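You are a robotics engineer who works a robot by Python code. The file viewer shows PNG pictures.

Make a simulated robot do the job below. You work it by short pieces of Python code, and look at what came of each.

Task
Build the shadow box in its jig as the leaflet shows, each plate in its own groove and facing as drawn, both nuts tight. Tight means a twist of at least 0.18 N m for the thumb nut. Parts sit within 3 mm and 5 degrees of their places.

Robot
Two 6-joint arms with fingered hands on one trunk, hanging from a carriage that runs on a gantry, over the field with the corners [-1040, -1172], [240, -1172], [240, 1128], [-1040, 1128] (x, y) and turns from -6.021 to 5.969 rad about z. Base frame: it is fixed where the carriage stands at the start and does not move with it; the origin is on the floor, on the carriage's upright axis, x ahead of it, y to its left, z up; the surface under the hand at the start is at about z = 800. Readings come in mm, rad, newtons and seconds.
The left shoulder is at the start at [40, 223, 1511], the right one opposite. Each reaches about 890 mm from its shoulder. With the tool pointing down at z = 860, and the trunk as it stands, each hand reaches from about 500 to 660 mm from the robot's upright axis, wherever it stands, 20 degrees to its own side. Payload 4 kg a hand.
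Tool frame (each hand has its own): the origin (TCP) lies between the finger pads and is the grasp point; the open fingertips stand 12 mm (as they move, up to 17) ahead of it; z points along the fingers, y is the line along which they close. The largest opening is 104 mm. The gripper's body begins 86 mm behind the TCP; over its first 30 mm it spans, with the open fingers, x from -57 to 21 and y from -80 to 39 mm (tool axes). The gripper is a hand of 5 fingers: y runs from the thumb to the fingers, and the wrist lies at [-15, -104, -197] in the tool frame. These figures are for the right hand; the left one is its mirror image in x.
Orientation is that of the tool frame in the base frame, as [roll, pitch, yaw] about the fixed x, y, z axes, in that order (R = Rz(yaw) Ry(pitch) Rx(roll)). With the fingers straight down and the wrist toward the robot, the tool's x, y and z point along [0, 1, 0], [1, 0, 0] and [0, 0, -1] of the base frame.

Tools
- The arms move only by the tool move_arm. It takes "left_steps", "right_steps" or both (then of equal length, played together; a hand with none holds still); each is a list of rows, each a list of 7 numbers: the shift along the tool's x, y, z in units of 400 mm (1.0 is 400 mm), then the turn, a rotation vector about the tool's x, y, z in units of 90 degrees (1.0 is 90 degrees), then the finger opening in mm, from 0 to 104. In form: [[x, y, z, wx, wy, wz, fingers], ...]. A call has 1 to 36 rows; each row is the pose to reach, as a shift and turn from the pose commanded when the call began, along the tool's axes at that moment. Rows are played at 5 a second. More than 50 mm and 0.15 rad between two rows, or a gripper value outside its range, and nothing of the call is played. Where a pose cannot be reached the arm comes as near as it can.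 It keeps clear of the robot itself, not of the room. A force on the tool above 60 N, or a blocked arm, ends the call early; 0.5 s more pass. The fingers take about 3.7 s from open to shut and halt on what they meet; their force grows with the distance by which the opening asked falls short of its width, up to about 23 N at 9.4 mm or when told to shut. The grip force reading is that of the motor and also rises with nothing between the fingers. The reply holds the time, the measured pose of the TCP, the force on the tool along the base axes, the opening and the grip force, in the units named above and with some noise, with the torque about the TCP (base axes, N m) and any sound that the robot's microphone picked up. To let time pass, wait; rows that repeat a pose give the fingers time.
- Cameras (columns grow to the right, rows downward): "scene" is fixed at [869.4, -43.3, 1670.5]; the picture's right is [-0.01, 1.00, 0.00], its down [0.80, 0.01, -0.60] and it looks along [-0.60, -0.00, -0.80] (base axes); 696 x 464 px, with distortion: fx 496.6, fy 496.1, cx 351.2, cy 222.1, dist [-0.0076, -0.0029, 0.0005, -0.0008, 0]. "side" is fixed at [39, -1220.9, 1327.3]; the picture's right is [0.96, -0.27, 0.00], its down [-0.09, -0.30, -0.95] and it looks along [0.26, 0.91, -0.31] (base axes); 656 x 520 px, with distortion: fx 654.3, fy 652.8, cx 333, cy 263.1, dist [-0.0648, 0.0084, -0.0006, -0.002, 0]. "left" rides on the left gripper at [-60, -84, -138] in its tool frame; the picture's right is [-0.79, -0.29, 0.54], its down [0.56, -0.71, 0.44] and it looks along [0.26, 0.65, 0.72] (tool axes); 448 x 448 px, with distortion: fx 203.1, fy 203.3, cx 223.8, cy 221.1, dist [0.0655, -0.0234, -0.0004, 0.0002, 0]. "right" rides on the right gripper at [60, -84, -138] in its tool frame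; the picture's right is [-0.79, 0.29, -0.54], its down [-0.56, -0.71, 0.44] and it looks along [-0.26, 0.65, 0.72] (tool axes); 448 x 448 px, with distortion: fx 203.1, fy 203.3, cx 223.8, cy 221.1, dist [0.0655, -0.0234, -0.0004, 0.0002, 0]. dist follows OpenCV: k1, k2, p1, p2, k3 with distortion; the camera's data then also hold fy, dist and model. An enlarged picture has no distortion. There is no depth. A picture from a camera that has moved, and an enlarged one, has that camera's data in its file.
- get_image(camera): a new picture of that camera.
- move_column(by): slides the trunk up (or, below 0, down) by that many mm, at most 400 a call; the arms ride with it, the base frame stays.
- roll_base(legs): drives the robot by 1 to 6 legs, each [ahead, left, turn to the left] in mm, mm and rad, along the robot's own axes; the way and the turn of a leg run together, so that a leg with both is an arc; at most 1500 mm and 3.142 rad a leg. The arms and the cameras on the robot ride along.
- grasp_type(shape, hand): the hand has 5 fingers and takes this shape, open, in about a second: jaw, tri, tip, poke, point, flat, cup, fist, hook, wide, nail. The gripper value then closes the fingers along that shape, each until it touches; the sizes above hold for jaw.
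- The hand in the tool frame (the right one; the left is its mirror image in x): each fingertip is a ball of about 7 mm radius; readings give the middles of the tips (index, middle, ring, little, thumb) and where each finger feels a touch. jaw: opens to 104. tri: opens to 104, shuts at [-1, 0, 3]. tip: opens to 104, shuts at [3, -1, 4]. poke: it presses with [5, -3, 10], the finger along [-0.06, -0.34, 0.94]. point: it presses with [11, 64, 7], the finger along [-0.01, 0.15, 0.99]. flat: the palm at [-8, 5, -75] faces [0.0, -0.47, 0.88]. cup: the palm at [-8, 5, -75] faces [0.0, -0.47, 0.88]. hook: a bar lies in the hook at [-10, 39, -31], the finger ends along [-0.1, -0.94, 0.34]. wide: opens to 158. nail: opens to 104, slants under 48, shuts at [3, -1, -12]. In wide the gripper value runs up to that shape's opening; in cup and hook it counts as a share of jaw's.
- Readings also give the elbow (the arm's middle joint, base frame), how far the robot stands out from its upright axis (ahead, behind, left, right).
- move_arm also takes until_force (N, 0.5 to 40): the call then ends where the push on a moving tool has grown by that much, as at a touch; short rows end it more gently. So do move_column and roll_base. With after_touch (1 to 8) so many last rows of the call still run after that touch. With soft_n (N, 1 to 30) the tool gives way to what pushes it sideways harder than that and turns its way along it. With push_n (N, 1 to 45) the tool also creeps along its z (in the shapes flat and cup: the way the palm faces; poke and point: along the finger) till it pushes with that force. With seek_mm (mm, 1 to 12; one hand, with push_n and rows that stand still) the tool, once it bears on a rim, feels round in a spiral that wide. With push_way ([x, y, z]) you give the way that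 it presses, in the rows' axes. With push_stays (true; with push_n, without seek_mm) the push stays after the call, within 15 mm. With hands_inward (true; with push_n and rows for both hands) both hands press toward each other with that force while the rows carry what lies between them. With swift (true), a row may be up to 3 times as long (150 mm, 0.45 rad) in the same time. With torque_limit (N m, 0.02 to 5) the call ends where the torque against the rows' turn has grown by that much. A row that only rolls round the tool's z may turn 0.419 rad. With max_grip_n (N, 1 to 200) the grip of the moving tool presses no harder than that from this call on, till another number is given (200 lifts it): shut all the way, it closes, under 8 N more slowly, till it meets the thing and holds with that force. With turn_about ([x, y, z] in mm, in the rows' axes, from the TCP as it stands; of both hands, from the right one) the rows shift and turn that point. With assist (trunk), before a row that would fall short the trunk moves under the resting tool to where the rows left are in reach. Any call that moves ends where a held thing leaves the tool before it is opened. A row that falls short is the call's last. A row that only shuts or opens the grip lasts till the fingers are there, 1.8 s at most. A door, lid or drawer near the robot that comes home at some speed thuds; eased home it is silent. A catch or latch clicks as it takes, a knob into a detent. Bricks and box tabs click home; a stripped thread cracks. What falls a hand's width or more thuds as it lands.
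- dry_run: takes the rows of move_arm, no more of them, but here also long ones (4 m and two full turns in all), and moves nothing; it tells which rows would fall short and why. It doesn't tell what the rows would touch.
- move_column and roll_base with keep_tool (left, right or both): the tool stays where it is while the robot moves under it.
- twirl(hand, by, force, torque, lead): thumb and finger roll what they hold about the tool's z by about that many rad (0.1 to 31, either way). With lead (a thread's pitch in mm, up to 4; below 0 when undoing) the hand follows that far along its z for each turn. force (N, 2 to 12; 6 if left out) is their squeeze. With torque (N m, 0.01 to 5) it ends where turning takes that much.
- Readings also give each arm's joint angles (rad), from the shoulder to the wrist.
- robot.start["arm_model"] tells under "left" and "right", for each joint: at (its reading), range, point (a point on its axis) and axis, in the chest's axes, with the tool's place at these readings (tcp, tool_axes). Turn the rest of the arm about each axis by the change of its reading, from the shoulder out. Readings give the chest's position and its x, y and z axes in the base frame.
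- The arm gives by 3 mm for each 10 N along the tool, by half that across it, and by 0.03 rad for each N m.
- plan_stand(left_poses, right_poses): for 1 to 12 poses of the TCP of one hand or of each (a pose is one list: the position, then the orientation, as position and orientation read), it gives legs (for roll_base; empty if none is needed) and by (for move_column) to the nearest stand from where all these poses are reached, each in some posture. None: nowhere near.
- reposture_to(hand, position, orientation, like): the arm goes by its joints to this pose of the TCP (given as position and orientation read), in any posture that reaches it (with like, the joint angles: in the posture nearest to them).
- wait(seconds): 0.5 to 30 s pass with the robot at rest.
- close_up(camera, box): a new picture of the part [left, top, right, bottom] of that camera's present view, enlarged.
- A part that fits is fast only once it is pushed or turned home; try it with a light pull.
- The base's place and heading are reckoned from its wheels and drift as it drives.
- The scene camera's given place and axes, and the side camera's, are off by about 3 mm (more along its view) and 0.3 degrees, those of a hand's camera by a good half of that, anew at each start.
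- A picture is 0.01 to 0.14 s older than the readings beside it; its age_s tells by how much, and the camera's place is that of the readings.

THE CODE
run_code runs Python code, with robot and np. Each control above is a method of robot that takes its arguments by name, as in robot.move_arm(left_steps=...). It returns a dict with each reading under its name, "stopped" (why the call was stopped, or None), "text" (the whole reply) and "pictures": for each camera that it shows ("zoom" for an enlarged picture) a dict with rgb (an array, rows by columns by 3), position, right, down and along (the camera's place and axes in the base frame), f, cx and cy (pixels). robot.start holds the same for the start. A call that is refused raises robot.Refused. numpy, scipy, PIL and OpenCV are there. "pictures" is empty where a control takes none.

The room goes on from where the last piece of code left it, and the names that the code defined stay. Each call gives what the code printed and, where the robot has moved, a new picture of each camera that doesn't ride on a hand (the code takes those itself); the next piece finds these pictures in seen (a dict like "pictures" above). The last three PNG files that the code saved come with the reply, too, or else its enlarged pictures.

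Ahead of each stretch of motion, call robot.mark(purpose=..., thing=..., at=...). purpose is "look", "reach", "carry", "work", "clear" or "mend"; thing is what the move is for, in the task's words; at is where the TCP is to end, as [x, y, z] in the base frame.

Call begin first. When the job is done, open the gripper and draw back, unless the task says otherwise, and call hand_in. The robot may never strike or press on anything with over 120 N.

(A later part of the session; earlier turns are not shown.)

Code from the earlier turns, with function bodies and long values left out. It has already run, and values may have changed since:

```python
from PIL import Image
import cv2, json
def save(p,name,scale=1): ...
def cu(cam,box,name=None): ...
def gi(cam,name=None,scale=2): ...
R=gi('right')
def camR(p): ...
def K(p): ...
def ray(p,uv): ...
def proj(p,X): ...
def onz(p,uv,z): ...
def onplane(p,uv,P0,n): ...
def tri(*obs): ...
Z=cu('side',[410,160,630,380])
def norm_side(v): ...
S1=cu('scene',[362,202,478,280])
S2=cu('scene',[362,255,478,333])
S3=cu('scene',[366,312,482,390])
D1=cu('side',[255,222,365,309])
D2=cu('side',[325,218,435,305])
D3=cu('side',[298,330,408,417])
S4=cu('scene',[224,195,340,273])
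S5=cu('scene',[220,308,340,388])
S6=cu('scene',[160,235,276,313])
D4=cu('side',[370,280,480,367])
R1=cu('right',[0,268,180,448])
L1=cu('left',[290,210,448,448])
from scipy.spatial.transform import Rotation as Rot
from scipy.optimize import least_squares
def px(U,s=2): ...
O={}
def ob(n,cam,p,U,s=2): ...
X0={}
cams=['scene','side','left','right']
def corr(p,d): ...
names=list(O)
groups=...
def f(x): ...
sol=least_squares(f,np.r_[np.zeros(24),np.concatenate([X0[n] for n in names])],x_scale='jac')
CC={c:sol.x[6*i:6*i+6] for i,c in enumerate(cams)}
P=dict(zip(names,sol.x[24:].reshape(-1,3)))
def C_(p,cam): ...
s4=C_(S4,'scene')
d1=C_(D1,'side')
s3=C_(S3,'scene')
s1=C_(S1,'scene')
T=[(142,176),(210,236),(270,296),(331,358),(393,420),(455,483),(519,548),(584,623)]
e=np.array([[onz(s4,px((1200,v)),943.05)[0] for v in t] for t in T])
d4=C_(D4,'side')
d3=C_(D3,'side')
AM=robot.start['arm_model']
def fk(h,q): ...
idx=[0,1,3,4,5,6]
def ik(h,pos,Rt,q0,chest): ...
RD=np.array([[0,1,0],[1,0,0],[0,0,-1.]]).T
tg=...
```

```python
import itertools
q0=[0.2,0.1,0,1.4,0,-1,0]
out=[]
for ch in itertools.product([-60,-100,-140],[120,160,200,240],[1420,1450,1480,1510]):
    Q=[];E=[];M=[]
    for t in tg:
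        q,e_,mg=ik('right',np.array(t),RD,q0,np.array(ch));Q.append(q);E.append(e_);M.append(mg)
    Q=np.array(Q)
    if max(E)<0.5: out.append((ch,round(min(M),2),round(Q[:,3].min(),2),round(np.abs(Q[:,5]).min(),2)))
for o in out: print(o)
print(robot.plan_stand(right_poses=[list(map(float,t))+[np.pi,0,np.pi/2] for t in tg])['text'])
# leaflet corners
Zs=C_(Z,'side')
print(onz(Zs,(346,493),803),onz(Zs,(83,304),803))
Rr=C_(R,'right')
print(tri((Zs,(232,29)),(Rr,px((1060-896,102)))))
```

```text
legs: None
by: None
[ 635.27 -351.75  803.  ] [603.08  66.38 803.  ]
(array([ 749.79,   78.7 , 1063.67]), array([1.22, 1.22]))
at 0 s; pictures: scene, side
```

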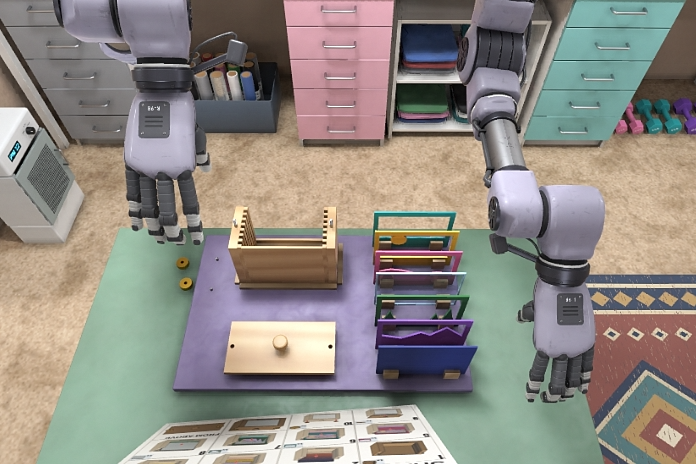

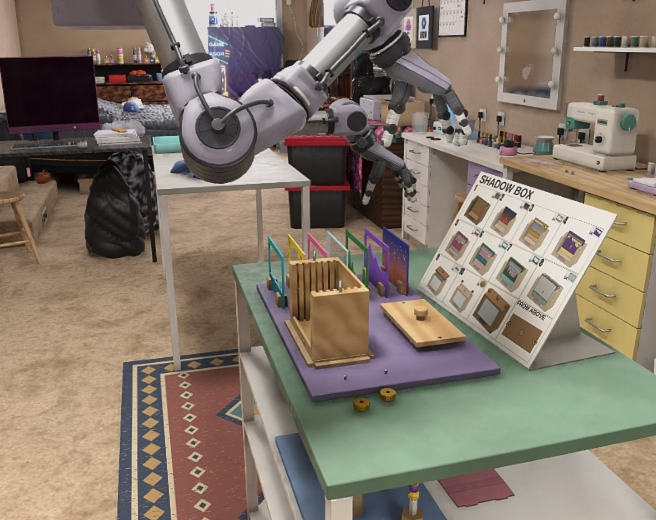

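```python
for h,ch in [('right',(-100,180,1460)),('right',(-100,120,1460)),('left',(-100,-370,1490)),('left',(-110,-400,1510))]:
    print(h,ch)
    for t in tg:
        q,e_,mg=ik(h,np.array(t),RD,q0,np.array(ch));print('  ',t,q,round(e_,1),round(mg,2), fk(h,q)[2][3]+ch)
```

```text
right (-100, 180, 1460)
   (550, 77, 928) [ 0.55 -0.29  0.    0.82 -0.42 -0.77  0.28] 0.0 0.11 [ 139.44   55.53 1195.74]
   (550, 77, 1070) [ 0.57 -0.37  0.    1.27 -0.39 -1.21  0.12] 0.0 0.03 [ 137.92   80.55 1205.28]
   (280, 77, 928) [-0.27 -0.4   0.    1.89 -0.13 -1.   -0.22] 40.8 0.0 [-113.92   91.44 1146.41]
   (280, 77, 1070) [-0.12 -0.4   0.    2.27 -0.06 -1.57 -0.23] 68.5 0.0 [ -67.17   91.44 1141.89]
   (361, -168, 1070) [-0.02  0.38  0.    2.12  0.3  -1.42  0.2 ] 0.0 0.4 [ -35.36 -171.94 1140.49]
   (289, -168, 1070) [-0.3   0.56  0.    2.32  0.33 -1.32  0.38] 0.0 0.19 [-116.48 -224.88 1171.83]
   (289, -168, 950) [-0.31  0.33  0.    2.    0.22 -1.03  0.16] 0.0 0.51 [-131.99 -153.9  1140.88]
   (510, -168, 855) [ 0.49  0.13  0.    0.79  0.22 -0.65 -0.16] 0.0 0.54 [ 126.84  -89.21 1173.17]
   (325, -255, 970) [-0.24  0.63  0.    1.87  0.48 -0.94  0.22] 0.0 0.64 [ -97.55 -246.04 1183.09]
   (325, -81, 970) [-0.16 -0.04  0.    2.   -0.03 -1.19 -0.02] 0.0 0.36 [ -84.56  -29.54 1115.71]
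   (319, -390, 812) [ 0.1   0.6   0.    0.93  1.08 -0.58 -0.67] 0.0 0.89 [  -0.12 -237.38 1180.81]
   (369, -373, 812) [ 0.3   0.53  0.    0.74  1.01 -0.59 -0.73] 0.0 0.7 [  57.06 -216.1  1184.96]
right (-100, 120, 1460)
   (550, 77, 928) [ 0.61 -0.37  0.    0.66 -0.59 -0.71  0.46] 0.0 0.03 [ 147.79   22.54 1214.28]
   (550, 77, 1070) [ 0.64 -0.4   0.    1.13 -0.36 -1.19  0.16] 24.2 0.0 [ 153.07   31.44 1223.68]
   (280, 77, 928) [-0.23 -0.4   0.    1.83  0.01 -1.02 -0.27] 77.1 0.0 [-103.18   31.44 1144.76]
   (280, 77, 1070) [-0.1  -0.4   0.    2.22  0.07 -1.58 -0.2 ] 106.2 0.0 [ -60.76   31.44 1141.81]
   (361, -168, 1070) [ 0.03  0.09  0.    2.13  0.07 -1.52  0.05] 0.0 0.38 [ -18.75 -132.38 1118.31]
   (289, -168, 1070) [-0.18  0.12  0.    2.35  0.08 -1.51  0.08] 0.0 0.17 [ -92.78 -143.65 1118.55]
   (289, -168, 950) [-0.28  0.07  0.    2.03  0.05 -1.1   0.04] 0.0 0.48 [-126.69 -128.66 1122.05]
   (510, -168, 855) [ 0.45  0.03  0.    0.85  0.05 -0.66 -0.03] 0.0 0.43 [ 117.06 -113.54 1163.6 ]
   (325, -255, 970) [-0.21  0.42  0.    1.95  0.31 -1.07  0.17] 0.0 0.56 [ -96.14 -243.47 1146.51]
   (325, -81, 970) [-0.15 -0.28  0.    1.97 -0.21 -1.16 -0.12] 0.0 0.12 [ -79.95   -8.44 1128.37]
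   (319, -390, 812) [-0.02  0.51  0.    1.16  0.79 -0.57 -0.37] 0.0 0.92 [ -35.78 -272.33 1159.9 ]
   (369, -373, 812) [ 0.15  0.44  0.    1.02  0.73 -0.6  -0.41] 0.0 0.84 [  15.54 -250.06 1156.71]
left (-100, -370, 1490)
   (550, 77, 928) [ 0.86  0.28  0.    0.27  0.54 -0.55 -0.53] 4.2 0.24 [ 209.45  -50.44 1296.61]
   (550, 77, 1070) [ 0.61  0.36  0.    1.12  0.4  -1.12 -0.17] 0.0 0.76 [ 150.32  -26.24 1244.01]
   (280, 77, 928) [-0.34  0.58  0.    1.73  0.47 -0.72  0.13] 0.0 0.78 [-128.4    40.97 1208.37]
   (280, 77, 1070) [-0.68  1.23  0.    2.1   0.38 -0.65  0.91] 0.0 0.41 [-109.87  176.91 1380.81]
   (361, -168, 1070) [ 0.01 -0.3   0.    2.04 -0.24 -1.39 -0.13] 0.0 0.1 [ -24.81 -247.58 1161.41]
   (289, -168, 1070) [-0.18 -0.39  0.    2.24 -0.26 -1.38 -0.24] 0.0 0.01 [ -88.57 -277.29 1171.35]
   (289, -168, 950) [-0.27 -0.26  0.    1.91 -0.19 -0.99 -0.1 ] 0.0 0.14 [-119.86 -234.45 1161.22]
   (510, -168, 855) [ 0.5  -0.11  0.    0.62 -0.24 -0.48  0.19] 0.0 0.29 [ 131.98 -184.83 1205.33]
   (325, -255, 970) [-0.14 -0.4   0.    1.81 -0.23 -1.04 -0.15] 27.0 0.0 [ -74.24 -281.48 1172.13]
   (325, -81, 970) [-0.18  0.07  0.    1.91  0.05 -1.09  0.03] 0.0 0.47 [ -90.36 -123.56 1146.7 ]
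   (319, -390, 812) [ 0.   -0.4   0.    0.74 -1.64 -0.28  1.38] 22.8 0.0 [ -29.02 -281.48 1173.32]
   (369, -373, 812) [ 0.16 -0.4   0.    0.64 -1.29 -0.36  1.08] 7.7 0.0 [  21.75 -281.48 1182.49]
left (-110, -400, 1510)
   (550, 77, 928) [ 0.83  0.31  0.    0.28  0.6  -0.48 -0.59] 29.2 0.24 [ 191.82  -72.38 1310.41]
   (550, 77, 1070) [ 0.7   0.38  0.    0.9   0.45 -1.01 -0.28] 0.0 0.78 [ 159.72  -48.75 1286.15]
   (280, 77, 928) [-0.27  0.59  0.    1.59  0.58 -0.67  0.02] 0.0 0.88 [-117.75   15.79 1227.37]
   (280, 77, 1070) [-0.56  1.11  0.    2.    0.54 -0.66  0.64] 0.0 0.52 [-126.37  131.11 1364.33]
   (361, -168, 1070) [ 0.02 -0.16  0.    1.98 -0.13 -1.35 -0.06] 0.0 0.25 [ -34.02 -230.18 1170.58]
   (289, -168, 1070) [-0.18 -0.2   0.    2.19 -0.14 -1.35 -0.12] 0.0 0.2 [-102.12 -245.96 1173.04]
   (289, -168, 950) [-0.24 -0.13  0.    1.84 -0.1  -0.95 -0.04] 0.0 0.27 [-122.66 -222.52 1171.65]
   (510, -168, 855) [ 0.71 -0.06  0.    0.15 -0.26 -0.22  0.26] 3.1 0.12 [ 176.24 -196.21 1268.49]
   (325, -255, 970) [-0.14 -0.4   0.    1.75 -0.35 -0.95 -0.08] 0.2 0.0 [ -84.59 -311.48 1192.15]
   (325, -81, 970) [-0.15  0.16  0.    1.81  0.13 -1.01  0.05] 0.0 0.56 [ -91.88 -121.49 1169.75]
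   (319, -390, 812) [ 0.04 -0.4   0.    0.75 -1.27 -0.34  1.02] 0.9 0.0 [ -26.04 -311.48 1194.86]
   (369, -373, 812) [ 0.21 -0.35  0.    0.57 -1.23 -0.33  1.06] 0.0 0.05 [  27.73 -294.36 1200.16]
at 0 s; pictures: none, as the robot has not moved
```

```python
side0=seen['side']
def Rz(a): return Rot.from_euler('z',a).as_matrix()
ch=np.array([-95,-385,1470])
tg2=[(550,77,925,0),(550,77,1070,0),(280,77,925,0),(280,77,1070,0),(361,-168,1070,0),(289,-168,1070,0),(289,-168,950,0),(510,-168,852,0),(325,-168,1010,0),(325,-255,970,-.7),(325,-81,970,-.7),(319,-390,812,-.7),(369,-373,812,-.7),(319,-390,990,-.7),(319,-390,990,-1.0)]
for t in tg2:
    q,e_,mg=ik('left',np.array(t[:3]),Rz(t[3])@RD,q0,ch);print('  ',t,q,round(e_,1),round(mg,2))
p,Rm,pts=fk('right',AM['right']['at'])
chain=[pts[1],pts[3],pts[4],pts[5],pts[6],p+Rm@[0,0,-90],p+Rm@[0,-60,10],p+Rm@[0,0,-90],p+Rm@[0,60,10]]
im=cv2.resize(side0['rgb'],None,fx=2,fy=2).copy();ov=im.copy()
for a,b,rad in zip(chain[:-1],chain[1:],[55,65,45,45,40,14,14,25]):
    d=np.linalg.norm((a+b)/2+ch-side0['position'])
    cv2.line(ov,tuple(int(v) for v in 2*proj(side0,a+ch)),tuple(int(v) for v in 2*proj(side0,b+ch)),(255,0,0),int(4*rad*654/d))
im=cv2.addWeighted(im,.6,ov,.4,0)
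for x in(289,361):
    cv2.polylines(im,[np.int32(2*proj(side0,[(x,-246,950),(x,-90,950),(x,-90,1065),(x,-246,1065)]))],True,(0,255,0),1)
Image.fromarray(im).save('a.png')
```

```text
(550, 77, 925, 0) [ 0.78  0.32  0.    0.45  0.53 -0.66 -0.47] 0.0 0.41
   (550, 77, 1070, 0) [ 0.61  0.4   0.    1.17  0.44 -1.17 -0.17] 0.0 0.8
   (280, 77, 925, 0) [-0.39  0.67  0.    1.77  0.51 -0.71  0.19] 0.0 0.74
   (280, 77, 1070, 0) [-0.74  1.36  0.    2.1   0.34 -0.63  1.07] 17.7 0.41
   (361, -168, 1070, 0) [ 0.03 -0.25  0.    2.1  -0.2  -1.47 -0.13] 0.0 0.15
   (289, -168, 1070, 0) [-0.17 -0.33  0.    2.31 -0.23 -1.47 -0.22] 0.0 0.07
   (289, -168, 950, 0) [-0.28 -0.22  0.    2.   -0.15 -1.06 -0.1 ] 0.0 0.18
   (510, -168, 852, 0) [ 0.44 -0.09  0.    0.8  -0.16 -0.6   0.11] 0.0 0.31
   (325, -168, 1010, 0) [-0.14 -0.24  0.    2.07 -0.18 -1.27 -0.12] 0.0 0.16
   (325, -255, 970, -0.7) [-0.08 -0.28  0.    1.94  0.17 -1.38 -0.78] 0.0 0.13
   (325, -81, 970, -0.7) [-0.12  0.4   0.    1.93  0.75 -1.23 -0.58] 0.0 0.58
   (319, -390, 812, -0.7) [ 0.   -0.4   0.    1.23  0.13 -0.77 -0.88] 13.4 0.0
   (369, -373, 812, -0.7) [ 0.14 -0.38  0.    1.09  0.07 -0.73 -0.78] 0.0 0.03
   (319, -390, 990, -0.7) [-0.01 -0.4   0.    1.82  0.28 -1.41 -0.81] 63.4 0.0
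   (319, -390, 990, -1.0) [ 0.04 -0.4   0.    1.78  0.32 -1.54 -1.02] 46.6 0.0
at 0 s; pictures: a.png
```

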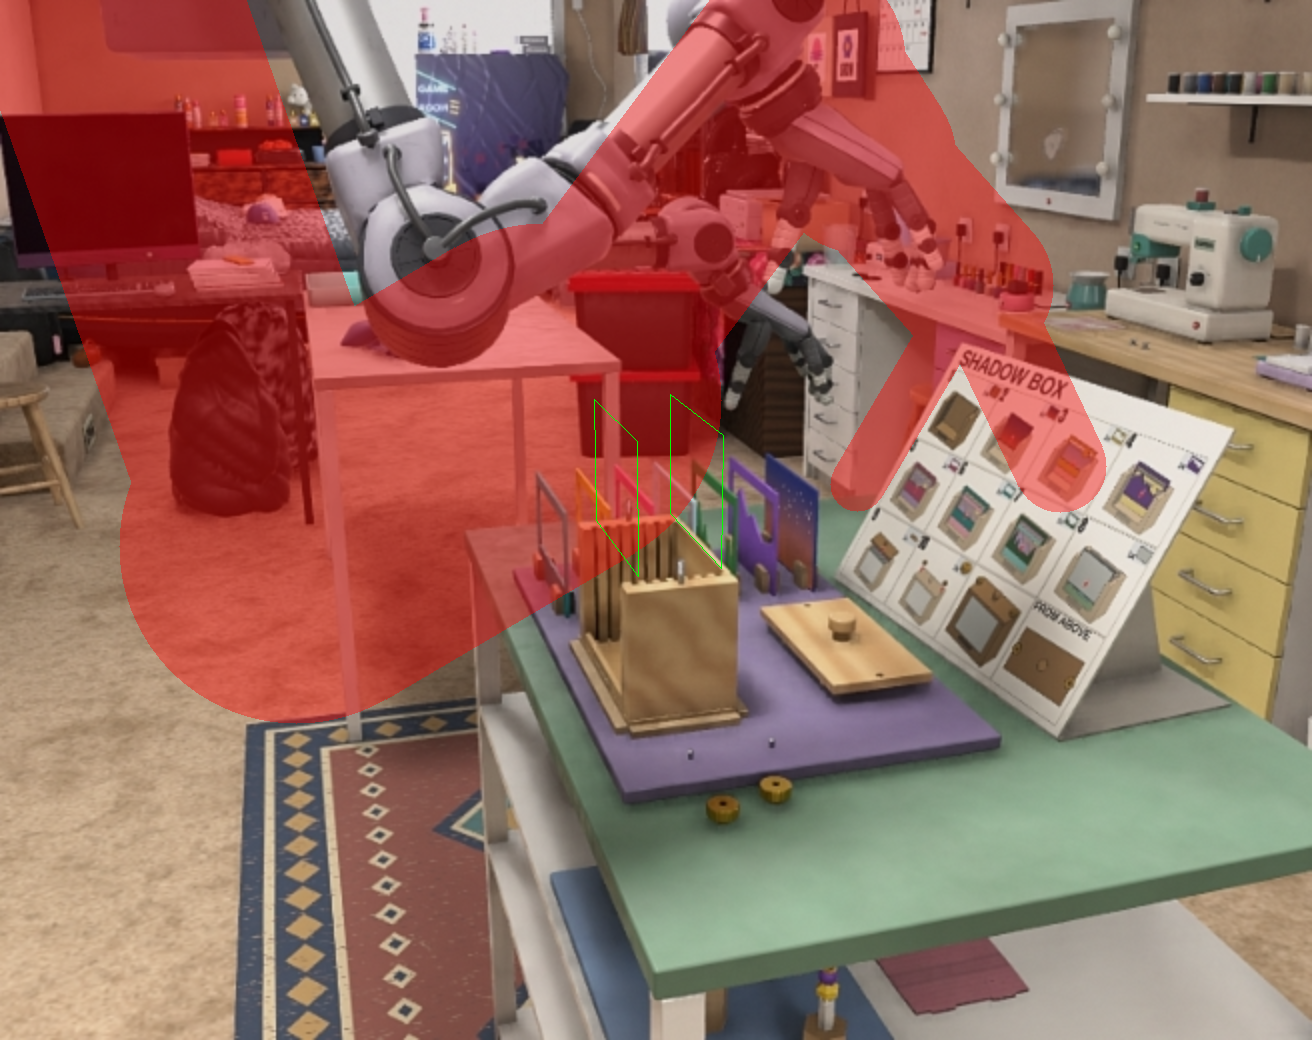

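```python
tg3=[(550,77,925,0),(550,77,1070,0),(280,77,925,0),(280,77,1070,0),(361,-168,1070,0),(289,-168,1070,0),(289,-168,950,0),(510,-168,852,0),(325,-168,1010,0),(325,-255,970,-.5),(325,-81,970,-.5),(319,-390,812,-.5),(369,-373,812,-.5),(319,-390,990,-.5)]
for ch in [(-110,275,1460),(-120,270,1440),(-100,280,1480),(-90,280,1495)]:
    print(ch)
    for t in tg3:
        q,e_,mg=ik('right',np.array(t[:3]),Rz(t[3])@RD,q0,np.array(ch));print('  ',t,q,round(e_,1),round(mg,2))
def rpy(Rm): return [float(v) for v in Rot.from_matrix(Rm).as_euler('xyz')]
print(robot.plan_stand(right_poses=[list(map(float,t[:3]))+rpy(Rz(t[3])@RD) for t in tg3[:12]])['text'])
```

```text
(-110, 275, 1460)
   (550, 77, 925, 0) [ 0.57 -0.13  0.    0.87 -0.18 -0.8   0.12] 0.0 0.27
   (550, 77, 1070, 0) [ 0.58 -0.16  0.    1.32 -0.17 -1.26  0.04] 0.0 0.24
   (280, 77, 925, 0) [-0.27 -0.28  0.    1.93 -0.2  -1.   -0.11] 0.0 0.13
   (280, 77, 1070, 0) [-0.13 -0.4   0.    2.3  -0.27 -1.5  -0.26] 5.2 0.0
   (361, -168, 1070, 0) [-0.08  0.77  0.    1.97  0.61 -1.16  0.3 ] 0.0 0.54
   (289, -168, 1070, 0) [-0.67  1.36  0.    2.13  0.41 -0.66  1.02] 2.2 0.38
   (289, -168, 950, 0) [-0.33  0.66  0.    1.86  0.48 -0.84  0.24] 0.0 0.65
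   (510, -168, 852, 0) [ 0.77  0.28  0.    0.28  0.62 -0.47 -0.6 ] 6.5 0.24
   (325, -168, 1010, 0) [-0.23  0.74  0.    1.94  0.54 -0.99  0.29] 0.0 0.57
   (325, -255, 970, -0.5) [-0.17  0.68  0.    1.69  0.26 -0.96  0.72] 0.0 0.82
   (325, -81, 970, -0.5) [-0.12  0.13  0.    1.89 -0.2  -1.21  0.57] 0.0 0.54
   (319, -390, 812, -0.5) [ 0.48  0.59  0.    0.31  0.97 -0.35 -0.46] 5.4 0.28
   (369, -373, 812, -0.5) [ 0.55  0.53  0.    0.28  0.74 -0.31 -0.29] 19.1 0.25
   (319, -390, 990, -0.5) [-0.13  0.94  0.    1.4   0.66 -0.75  0.52] 0.0 1.02
(-120, 270, 1440)
   (550, 77, 925, 0) [ 0.59 -0.14  0.    0.88 -0.18 -0.84  0.12] 0.0 0.26
   (550, 77, 1070, 0) [ 0.63 -0.17  0.    1.3  -0.18 -1.29  0.05] 0.0 0.23
   (280, 77, 925, 0) [-0.23 -0.31  0.    1.96 -0.22 -1.07 -0.13] 0.0 0.09
   (280, 77, 1070, 0) [-0.06 -0.4   0.    2.31 -0.27 -1.58 -0.26] 9.1 0.0
   (361, -168, 1070, 0) [-0.02  0.76  0.    1.99  0.61 -1.23  0.3 ] 0.0 0.52
   (289, -168, 1070, 0) [-0.6   1.36  0.    2.17  0.49 -0.74  0.96] 3.9 0.35
   (289, -168, 950, 0) [-0.31  0.68  0.    1.91  0.48 -0.9   0.27] 0.0 0.61
   (510, -168, 852, 0) [ 0.81  0.27  0.    0.27  0.57 -0.51 -0.56] 1.1 0.24
   (325, -168, 1010, 0) [-0.19  0.74  0.    1.97  0.55 -1.06  0.31] 0.0 0.54
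   (325, -255, 970, -0.5) [-0.15  0.69  0.    1.73  0.28 -1.03  0.72] 0.0 0.78
   (325, -81, 970, -0.5) [-0.08  0.12  0.    1.91 -0.21 -1.27  0.55] 0.0 0.52
   (319, -390, 812, -0.5) [ 0.36  0.6   0.    0.55  0.75 -0.43 -0.16] 0.0 0.51
   (369, -373, 812, -0.5) [ 0.59  0.53  0.    0.28  0.7  -0.35 -0.25] 9.5 0.25
   (319, -390, 990, -0.5) [-0.12  0.97  0.    1.44  0.66 -0.8   0.55] 0.0 1.03
(-100, 280, 1480)
   (550, 77, 925, 0) [ 0.54 -0.12  0.    0.84 -0.17 -0.75  0.12] 0.0 0.28
   (550, 77, 1070, 0) [ 0.54 -0.15  0.    1.33 -0.16 -1.23  0.04] 0.0 0.25
   (280, 77, 925, 0) [-0.3  -0.25  0.    1.89 -0.18 -0.94 -0.09] 0.0 0.16
   (280, 77, 1070, 0) [-0.19 -0.4   0.    2.29 -0.26 -1.41 -0.26] 0.9 0.0
   (361, -168, 1070, 0) [-0.13  0.78  0.    1.95  0.6  -1.09  0.3 ] 0.0 0.56
   (289, -168, 1070, 0) [-0.67  1.27  0.    2.11  0.4  -0.65  0.94] 0.0 0.41
   (289, -168, 950, 0) [-0.35  0.64  0.    1.82  0.48 -0.78  0.21] 0.0 0.7
   (510, -168, 852, 0) [ 0.74  0.28  0.    0.28  0.66 -0.44 -0.64] 12.7 0.25
   (325, -168, 1010, 0) [-0.27  0.73  0.    1.91  0.53 -0.93  0.28] 0.0 0.61
   (325, -255, 970, -0.5) [-0.2   0.67  0.    1.64  0.25 -0.9   0.71] 0.0 0.87
   (325, -81, 970, -0.5) [-0.16  0.15  0.    1.85 -0.2  -1.14  0.6 ] 0.0 0.55
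   (319, -390, 812, -0.5) [ 0.44  0.59  0.    0.31  1.01 -0.3  -0.5 ] 16.4 0.28
   (369, -373, 812, -0.5) [ 0.52  0.52  0.    0.28  0.8  -0.27 -0.33] 29.4 0.25
   (319, -390, 990, -0.5) [-0.13  0.91  0.    1.35  0.66 -0.7   0.48] 0.0 1.02
(-90, 280, 1495)
   (550, 77, 925, 0) [ 0.52 -0.12  0.    0.83 -0.18 -0.71  0.12] 0.0 0.28
   (550, 77, 1070, 0) [ 0.5  -0.15  0.    1.35 -0.16 -1.2   0.04] 0.0 0.25
   (280, 77, 925, 0) [-0.32 -0.24  0.    1.86 -0.17 -0.88 -0.09] 0.0 0.16
   (280, 77, 1070, 0) [-0.25 -0.4   0.    2.28 -0.25 -1.35 -0.26] 0.3 0.0
   (361, -168, 1070, 0) [-0.17  0.77  0.    1.95  0.58 -1.05  0.3 ] 0.0 0.56
   (289, -168, 1070, 0) [-0.66  1.18  0.    2.1   0.4  -0.67  0.84] 0.0 0.41
   (289, -168, 950, 0) [-0.37  0.62  0.    1.79  0.47 -0.74  0.19] 0.0 0.72
   (510, -168, 852, 0) [ 0.71  0.28  0.    0.28  0.7  -0.41 -0.67] 15.2 0.25
   (325, -168, 1010, 0) [-0.3   0.71  0.    1.89  0.51 -0.89  0.27] 0.0 0.62
   (325, -255, 970, -0.5) [-0.22  0.65  0.    1.62  0.23 -0.86  0.72] 0.0 0.89
   (325, -81, 970, -0.5) [-0.19  0.14  0.    1.83 -0.21 -1.09  0.61] 0.0 0.55
   (319, -390, 812, -0.5) [ 0.42  0.58  0.    0.31  1.06 -0.28 -0.54] 22.1 0.28
   (369, -373, 812, -0.5) [ 0.49  0.52  0.    0.28  0.85 -0.24 -0.37] 34.5 0.25
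   (319, -390, 990, -0.5) [-0.15  0.9   0.    1.33  0.65 -0.67  0.48] 0.0 1.0
legs: None
by: None
at 0 s; pictures: scene, side
```

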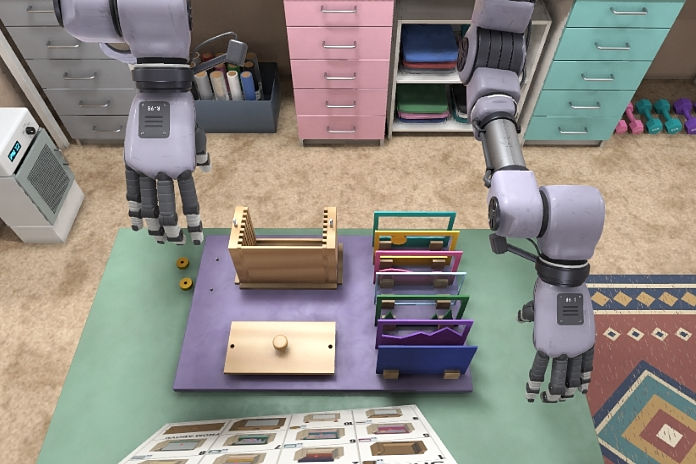

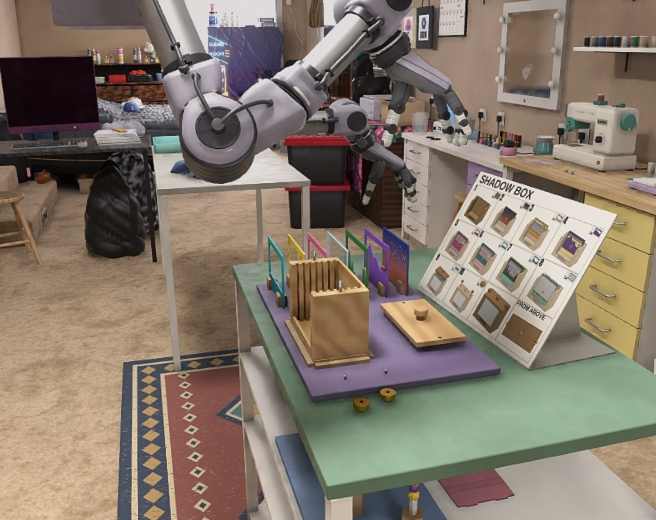

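```python
ch=np.array([-112,275,1510])
qa=np.array(AM['right']['at']);qb,e_,mg=ik('right',np.array([520,77,1080]),RD,q0,ch);print(qb,e_)
for s in np.linspace(0,1,9):
    p,Rm,pts=fk('right',qa+(qb-qa)*s);print(p+ch,Rm[:,2],pts[3]+ch)
robot.mark(purpose='reach',thing='sky plate',at=[353,36,1187])
r=robot.roll_base(legs=[[-110,273,0]]);print(r['text'])
print(robot.get_image(camera='right')['text'])
```

```text
[ 0.47 -0.17  0.    1.37 -0.18 -1.2   0.04] 1.1795712643621273e-11
[ 351.9   35.3 1186. ] [ 0.  0. -1.] [  13.7 -107.8 1216. ]
[ 395.64  138.92 1254.79] [ 0.16  0.61 -0.77] [  26.74  -82.52 1207.56]
[ 424.77  182.6  1369.82] [ 0.23  0.96 -0.15] [  39.96  -56.34 1201.71]
[ 453.84  141.42 1476.68] [0.29 0.77 0.56] [  53.1   -29.46 1198.5 ]
[ 492.3    39.87 1514.9 ] [0.4  0.13 0.91] [  65.9    -2.03 1197.94]
[ 535.4   -59.72 1456.82] [ 0.52 -0.56  0.64] [  78.09   25.76 1200.  ]
[ 565.45  -95.39 1325.85] [ 0.55 -0.83 -0.06] [  89.44   53.71 1204.63]
[ 563.08  -42.41 1180.79] [ 0.37 -0.56 -0.74] [  99.68   81.66 1211.74]
[ 520.   77. 1080.] [ 0. -0. -1.] [ 108.6   109.41 1221.21]
clock: 2.3
left_position: [473.9, 489.9, 981.1]
left_orientation: [3.141, 0.0, 1.572]
left_force: [0.2, -0.4, 0.5]
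left_moment: [-0.01, 0.02, -0.04]
left_width: 103.6
left_grip_force: 0.1
left_shape: jaw
left_fingertips: [[-11.2, 58.2, 3.6], [10.8, 59.2, 4.0], [31.2, 58.7, 0.5], [54.2, 54.3, -17.8], [-0.1, -58.6, 2.8]]
left_joint angles: [0.293, -0.122, 0.0, 1.321, -0.14, -0.97, 0.038]
left_elbow: [59.2, 454.0, 1194.4]
right_position: [353.3, 34.1, 1186.8]
right_orientation: [3.14, -0.002, 1.571]
right_force: [0.6, -0.1, -0.4]
right_moment: [-0.02, 0.02, -0.03]
right_width: 103.6
right_grip_force: 0.0
right_shape: jaw
right_fingertips: [[11.0, 58.1, 2.8], [-9.8, 58.8, 4.3], [-31.2, 59.5, -0.2], [-55.6, 54.6, -18.6], [0.0, -59.0, 1.9]]
right_joint angles: [0.185, 0.483, 0.0, 2.155, -2.71, 1.634, -2.882]
right_elbow: [14.0, -110.3, 1217.6]
trunk travel left (down, up): [-684.0, 116.0]
robot x, y, heading: [-105.8, 272.7, -0.002]
stands out: [660.0, 94.0, 285.0, 454.0]
chest position: [-110.5, 273.4, 1510.9]
chest axes: [[1.0, 0.0, -0.0001], [0.0, 1.0, 0.0001], [0.0001, -0.0001, 1.0]]
taken
at 2 s; pictures: scene, side
```

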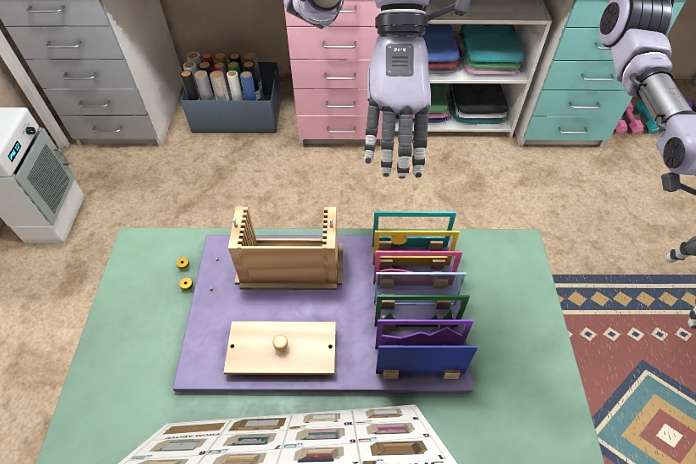

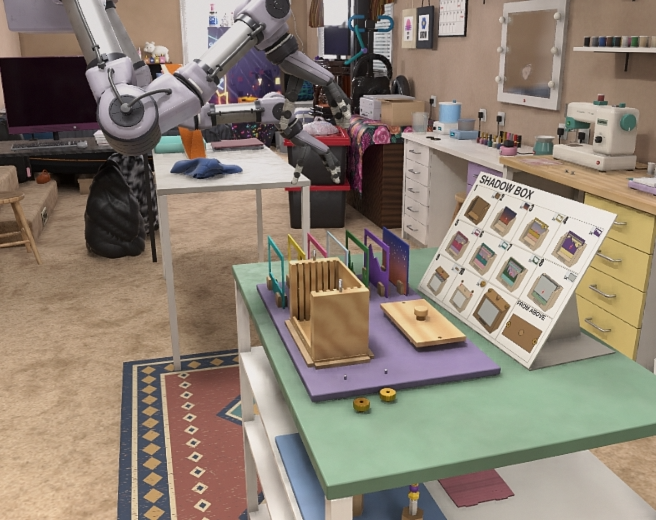

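```python
from scipy.spatial.transform import Slerp
CMD={'p':np.array(r['right_position'],float),'R':Rot.from_euler('xyz',r['right_orientation']).as_matrix(),'w':104.}
def row(p,Rm,w):
    d=CMD['R'].T@(np.array(p)-CMD['p'])/400
    rv=Rot.from_matrix(CMD['R'].T@Rm).as_rotvec()/(np.pi/2)
    return [float(v) for v in np.r_[d,rv,w]]
print(robot.dry_run(right_steps=[row([450,60,1100],RD,104),row([550,77,1000],RD,104),row([550,77,925],RD,104)])['text'])
Ra=gi('right','a.png')
```

```text
right hand would fall short: row 1, 2, 3 (row 1: joint 4, 6 at its end (1 is at the shoulder); short by 68.0 mm and 0.017 rad; another posture of the arm reaches the last pose; with assist the robot looks for a place from which the rows are in reach)
right fingertips at the last pose, as now bent (base frame): [[609.0, 87.0, 922.0], [610.0, 66.0, 921.0], [610.0, 45.0, 925.0], [606.0, 21.0, 943.0], [492.0, 76.0, 923.0]]
at 2 s; pictures: scene, side, a.png
```

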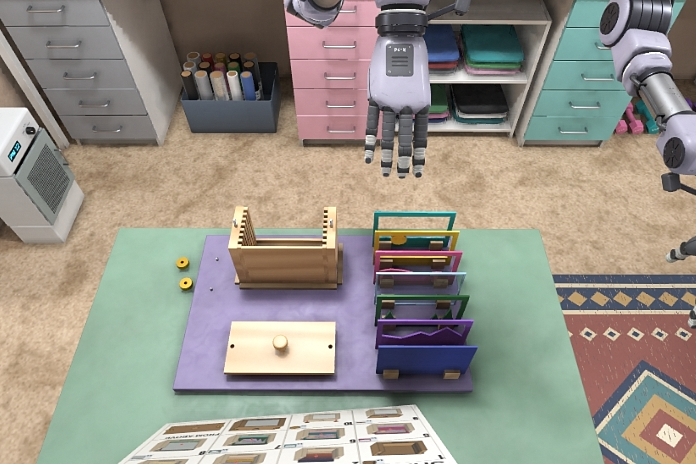

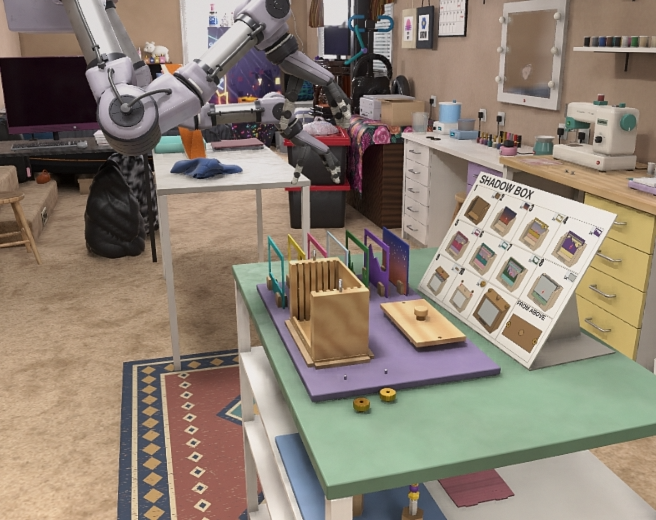

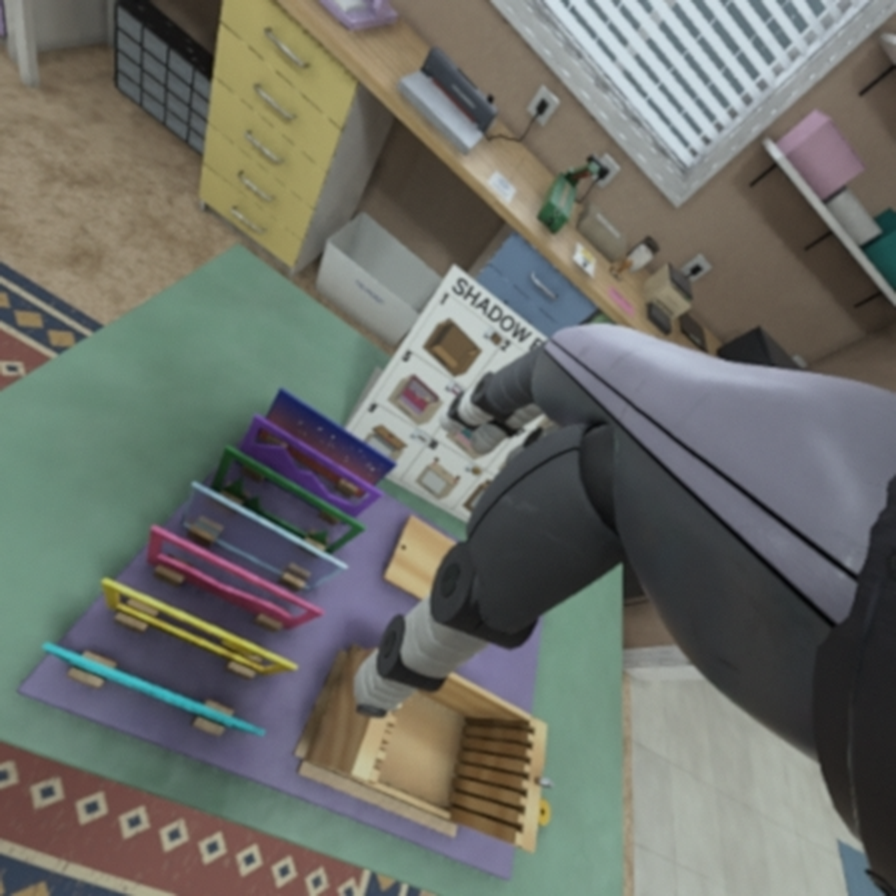

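```python
R2=cu('right',[15,185,205,375]);save(R2,'a.png',3)
R3=cu('right',[145,300,285,440]);save(R3,'b.png',3)
robot.mark(purpose='reach',thing='sky plate',at=[490,77,1100])
qb,e_,mg=ik('right',np.array([490,77,1100]),RD,q0,ch)
try:
    r=robot.reposture_to(hand='right',position=[490,77,1100],orientation=rpy(RD),like=[float(v) for v in qb]);print(r['text'])
except robot.Refused as ex: print('refused',ex)
```

```text
clock: 7.2
left_position: [473.8, 490.3, 981.1]
left_orientation: [3.141, 0.0, 1.572]
left_force: [0.7, -0.7, 0.3]
left_moment: [0.0, 0.02, -0.03]
left_width: 103.6
left_grip_force: 0.1
left_shape: jaw
left_fingertips: [[-11.2, 58.2, 3.6], [10.8, 59.2, 4.0], [31.2, 58.7, 0.5], [54.2, 54.3, -17.8], [-0.1, -58.6, 2.8]]
left_joint angles: [0.295, -0.122, 0.0, 1.321, -0.14, -0.97, 0.038]
left_elbow: [61.4, 456.0, 1194.4]
right_position: [489.8, 76.4, 1100.9]
right_orientation: [-3.141, 0.006, 1.57]
right_force: [0.6, -0.3, -0.6]
right_moment: [-0.02, -0.02, -0.02]
right_width: 103.7
right_grip_force: 0.0
right_shape: jaw
right_fingertips: [[11.0, 58.1, 2.8], [-9.8, 58.8, 4.3], [-31.2, 59.5, -0.2], [-55.6, 54.6, -18.6], [0.0, -59.0, 1.9]]
right_joint angles: [0.394, -0.197, 0.0, 1.553, -0.204, -1.302, 0.003]
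right_elbow: [86.2, 118.9, 1211.3]
trunk travel left (down, up): [-684.0, 116.0]
robot x, y, heading: [-106.0, 273.2, -0.002]
stands out: [676.0, 94.0, 285.0, 288.0]
chest position: [-110.7, 273.8, 1510.9]
chest axes: [[1.0, 0.0, 0.0], [0.0, 1.0, -0.0001], [0.0, 0.0001, 1.0]]
at 7 s; pictures: scene, side, a.png, b.png
```

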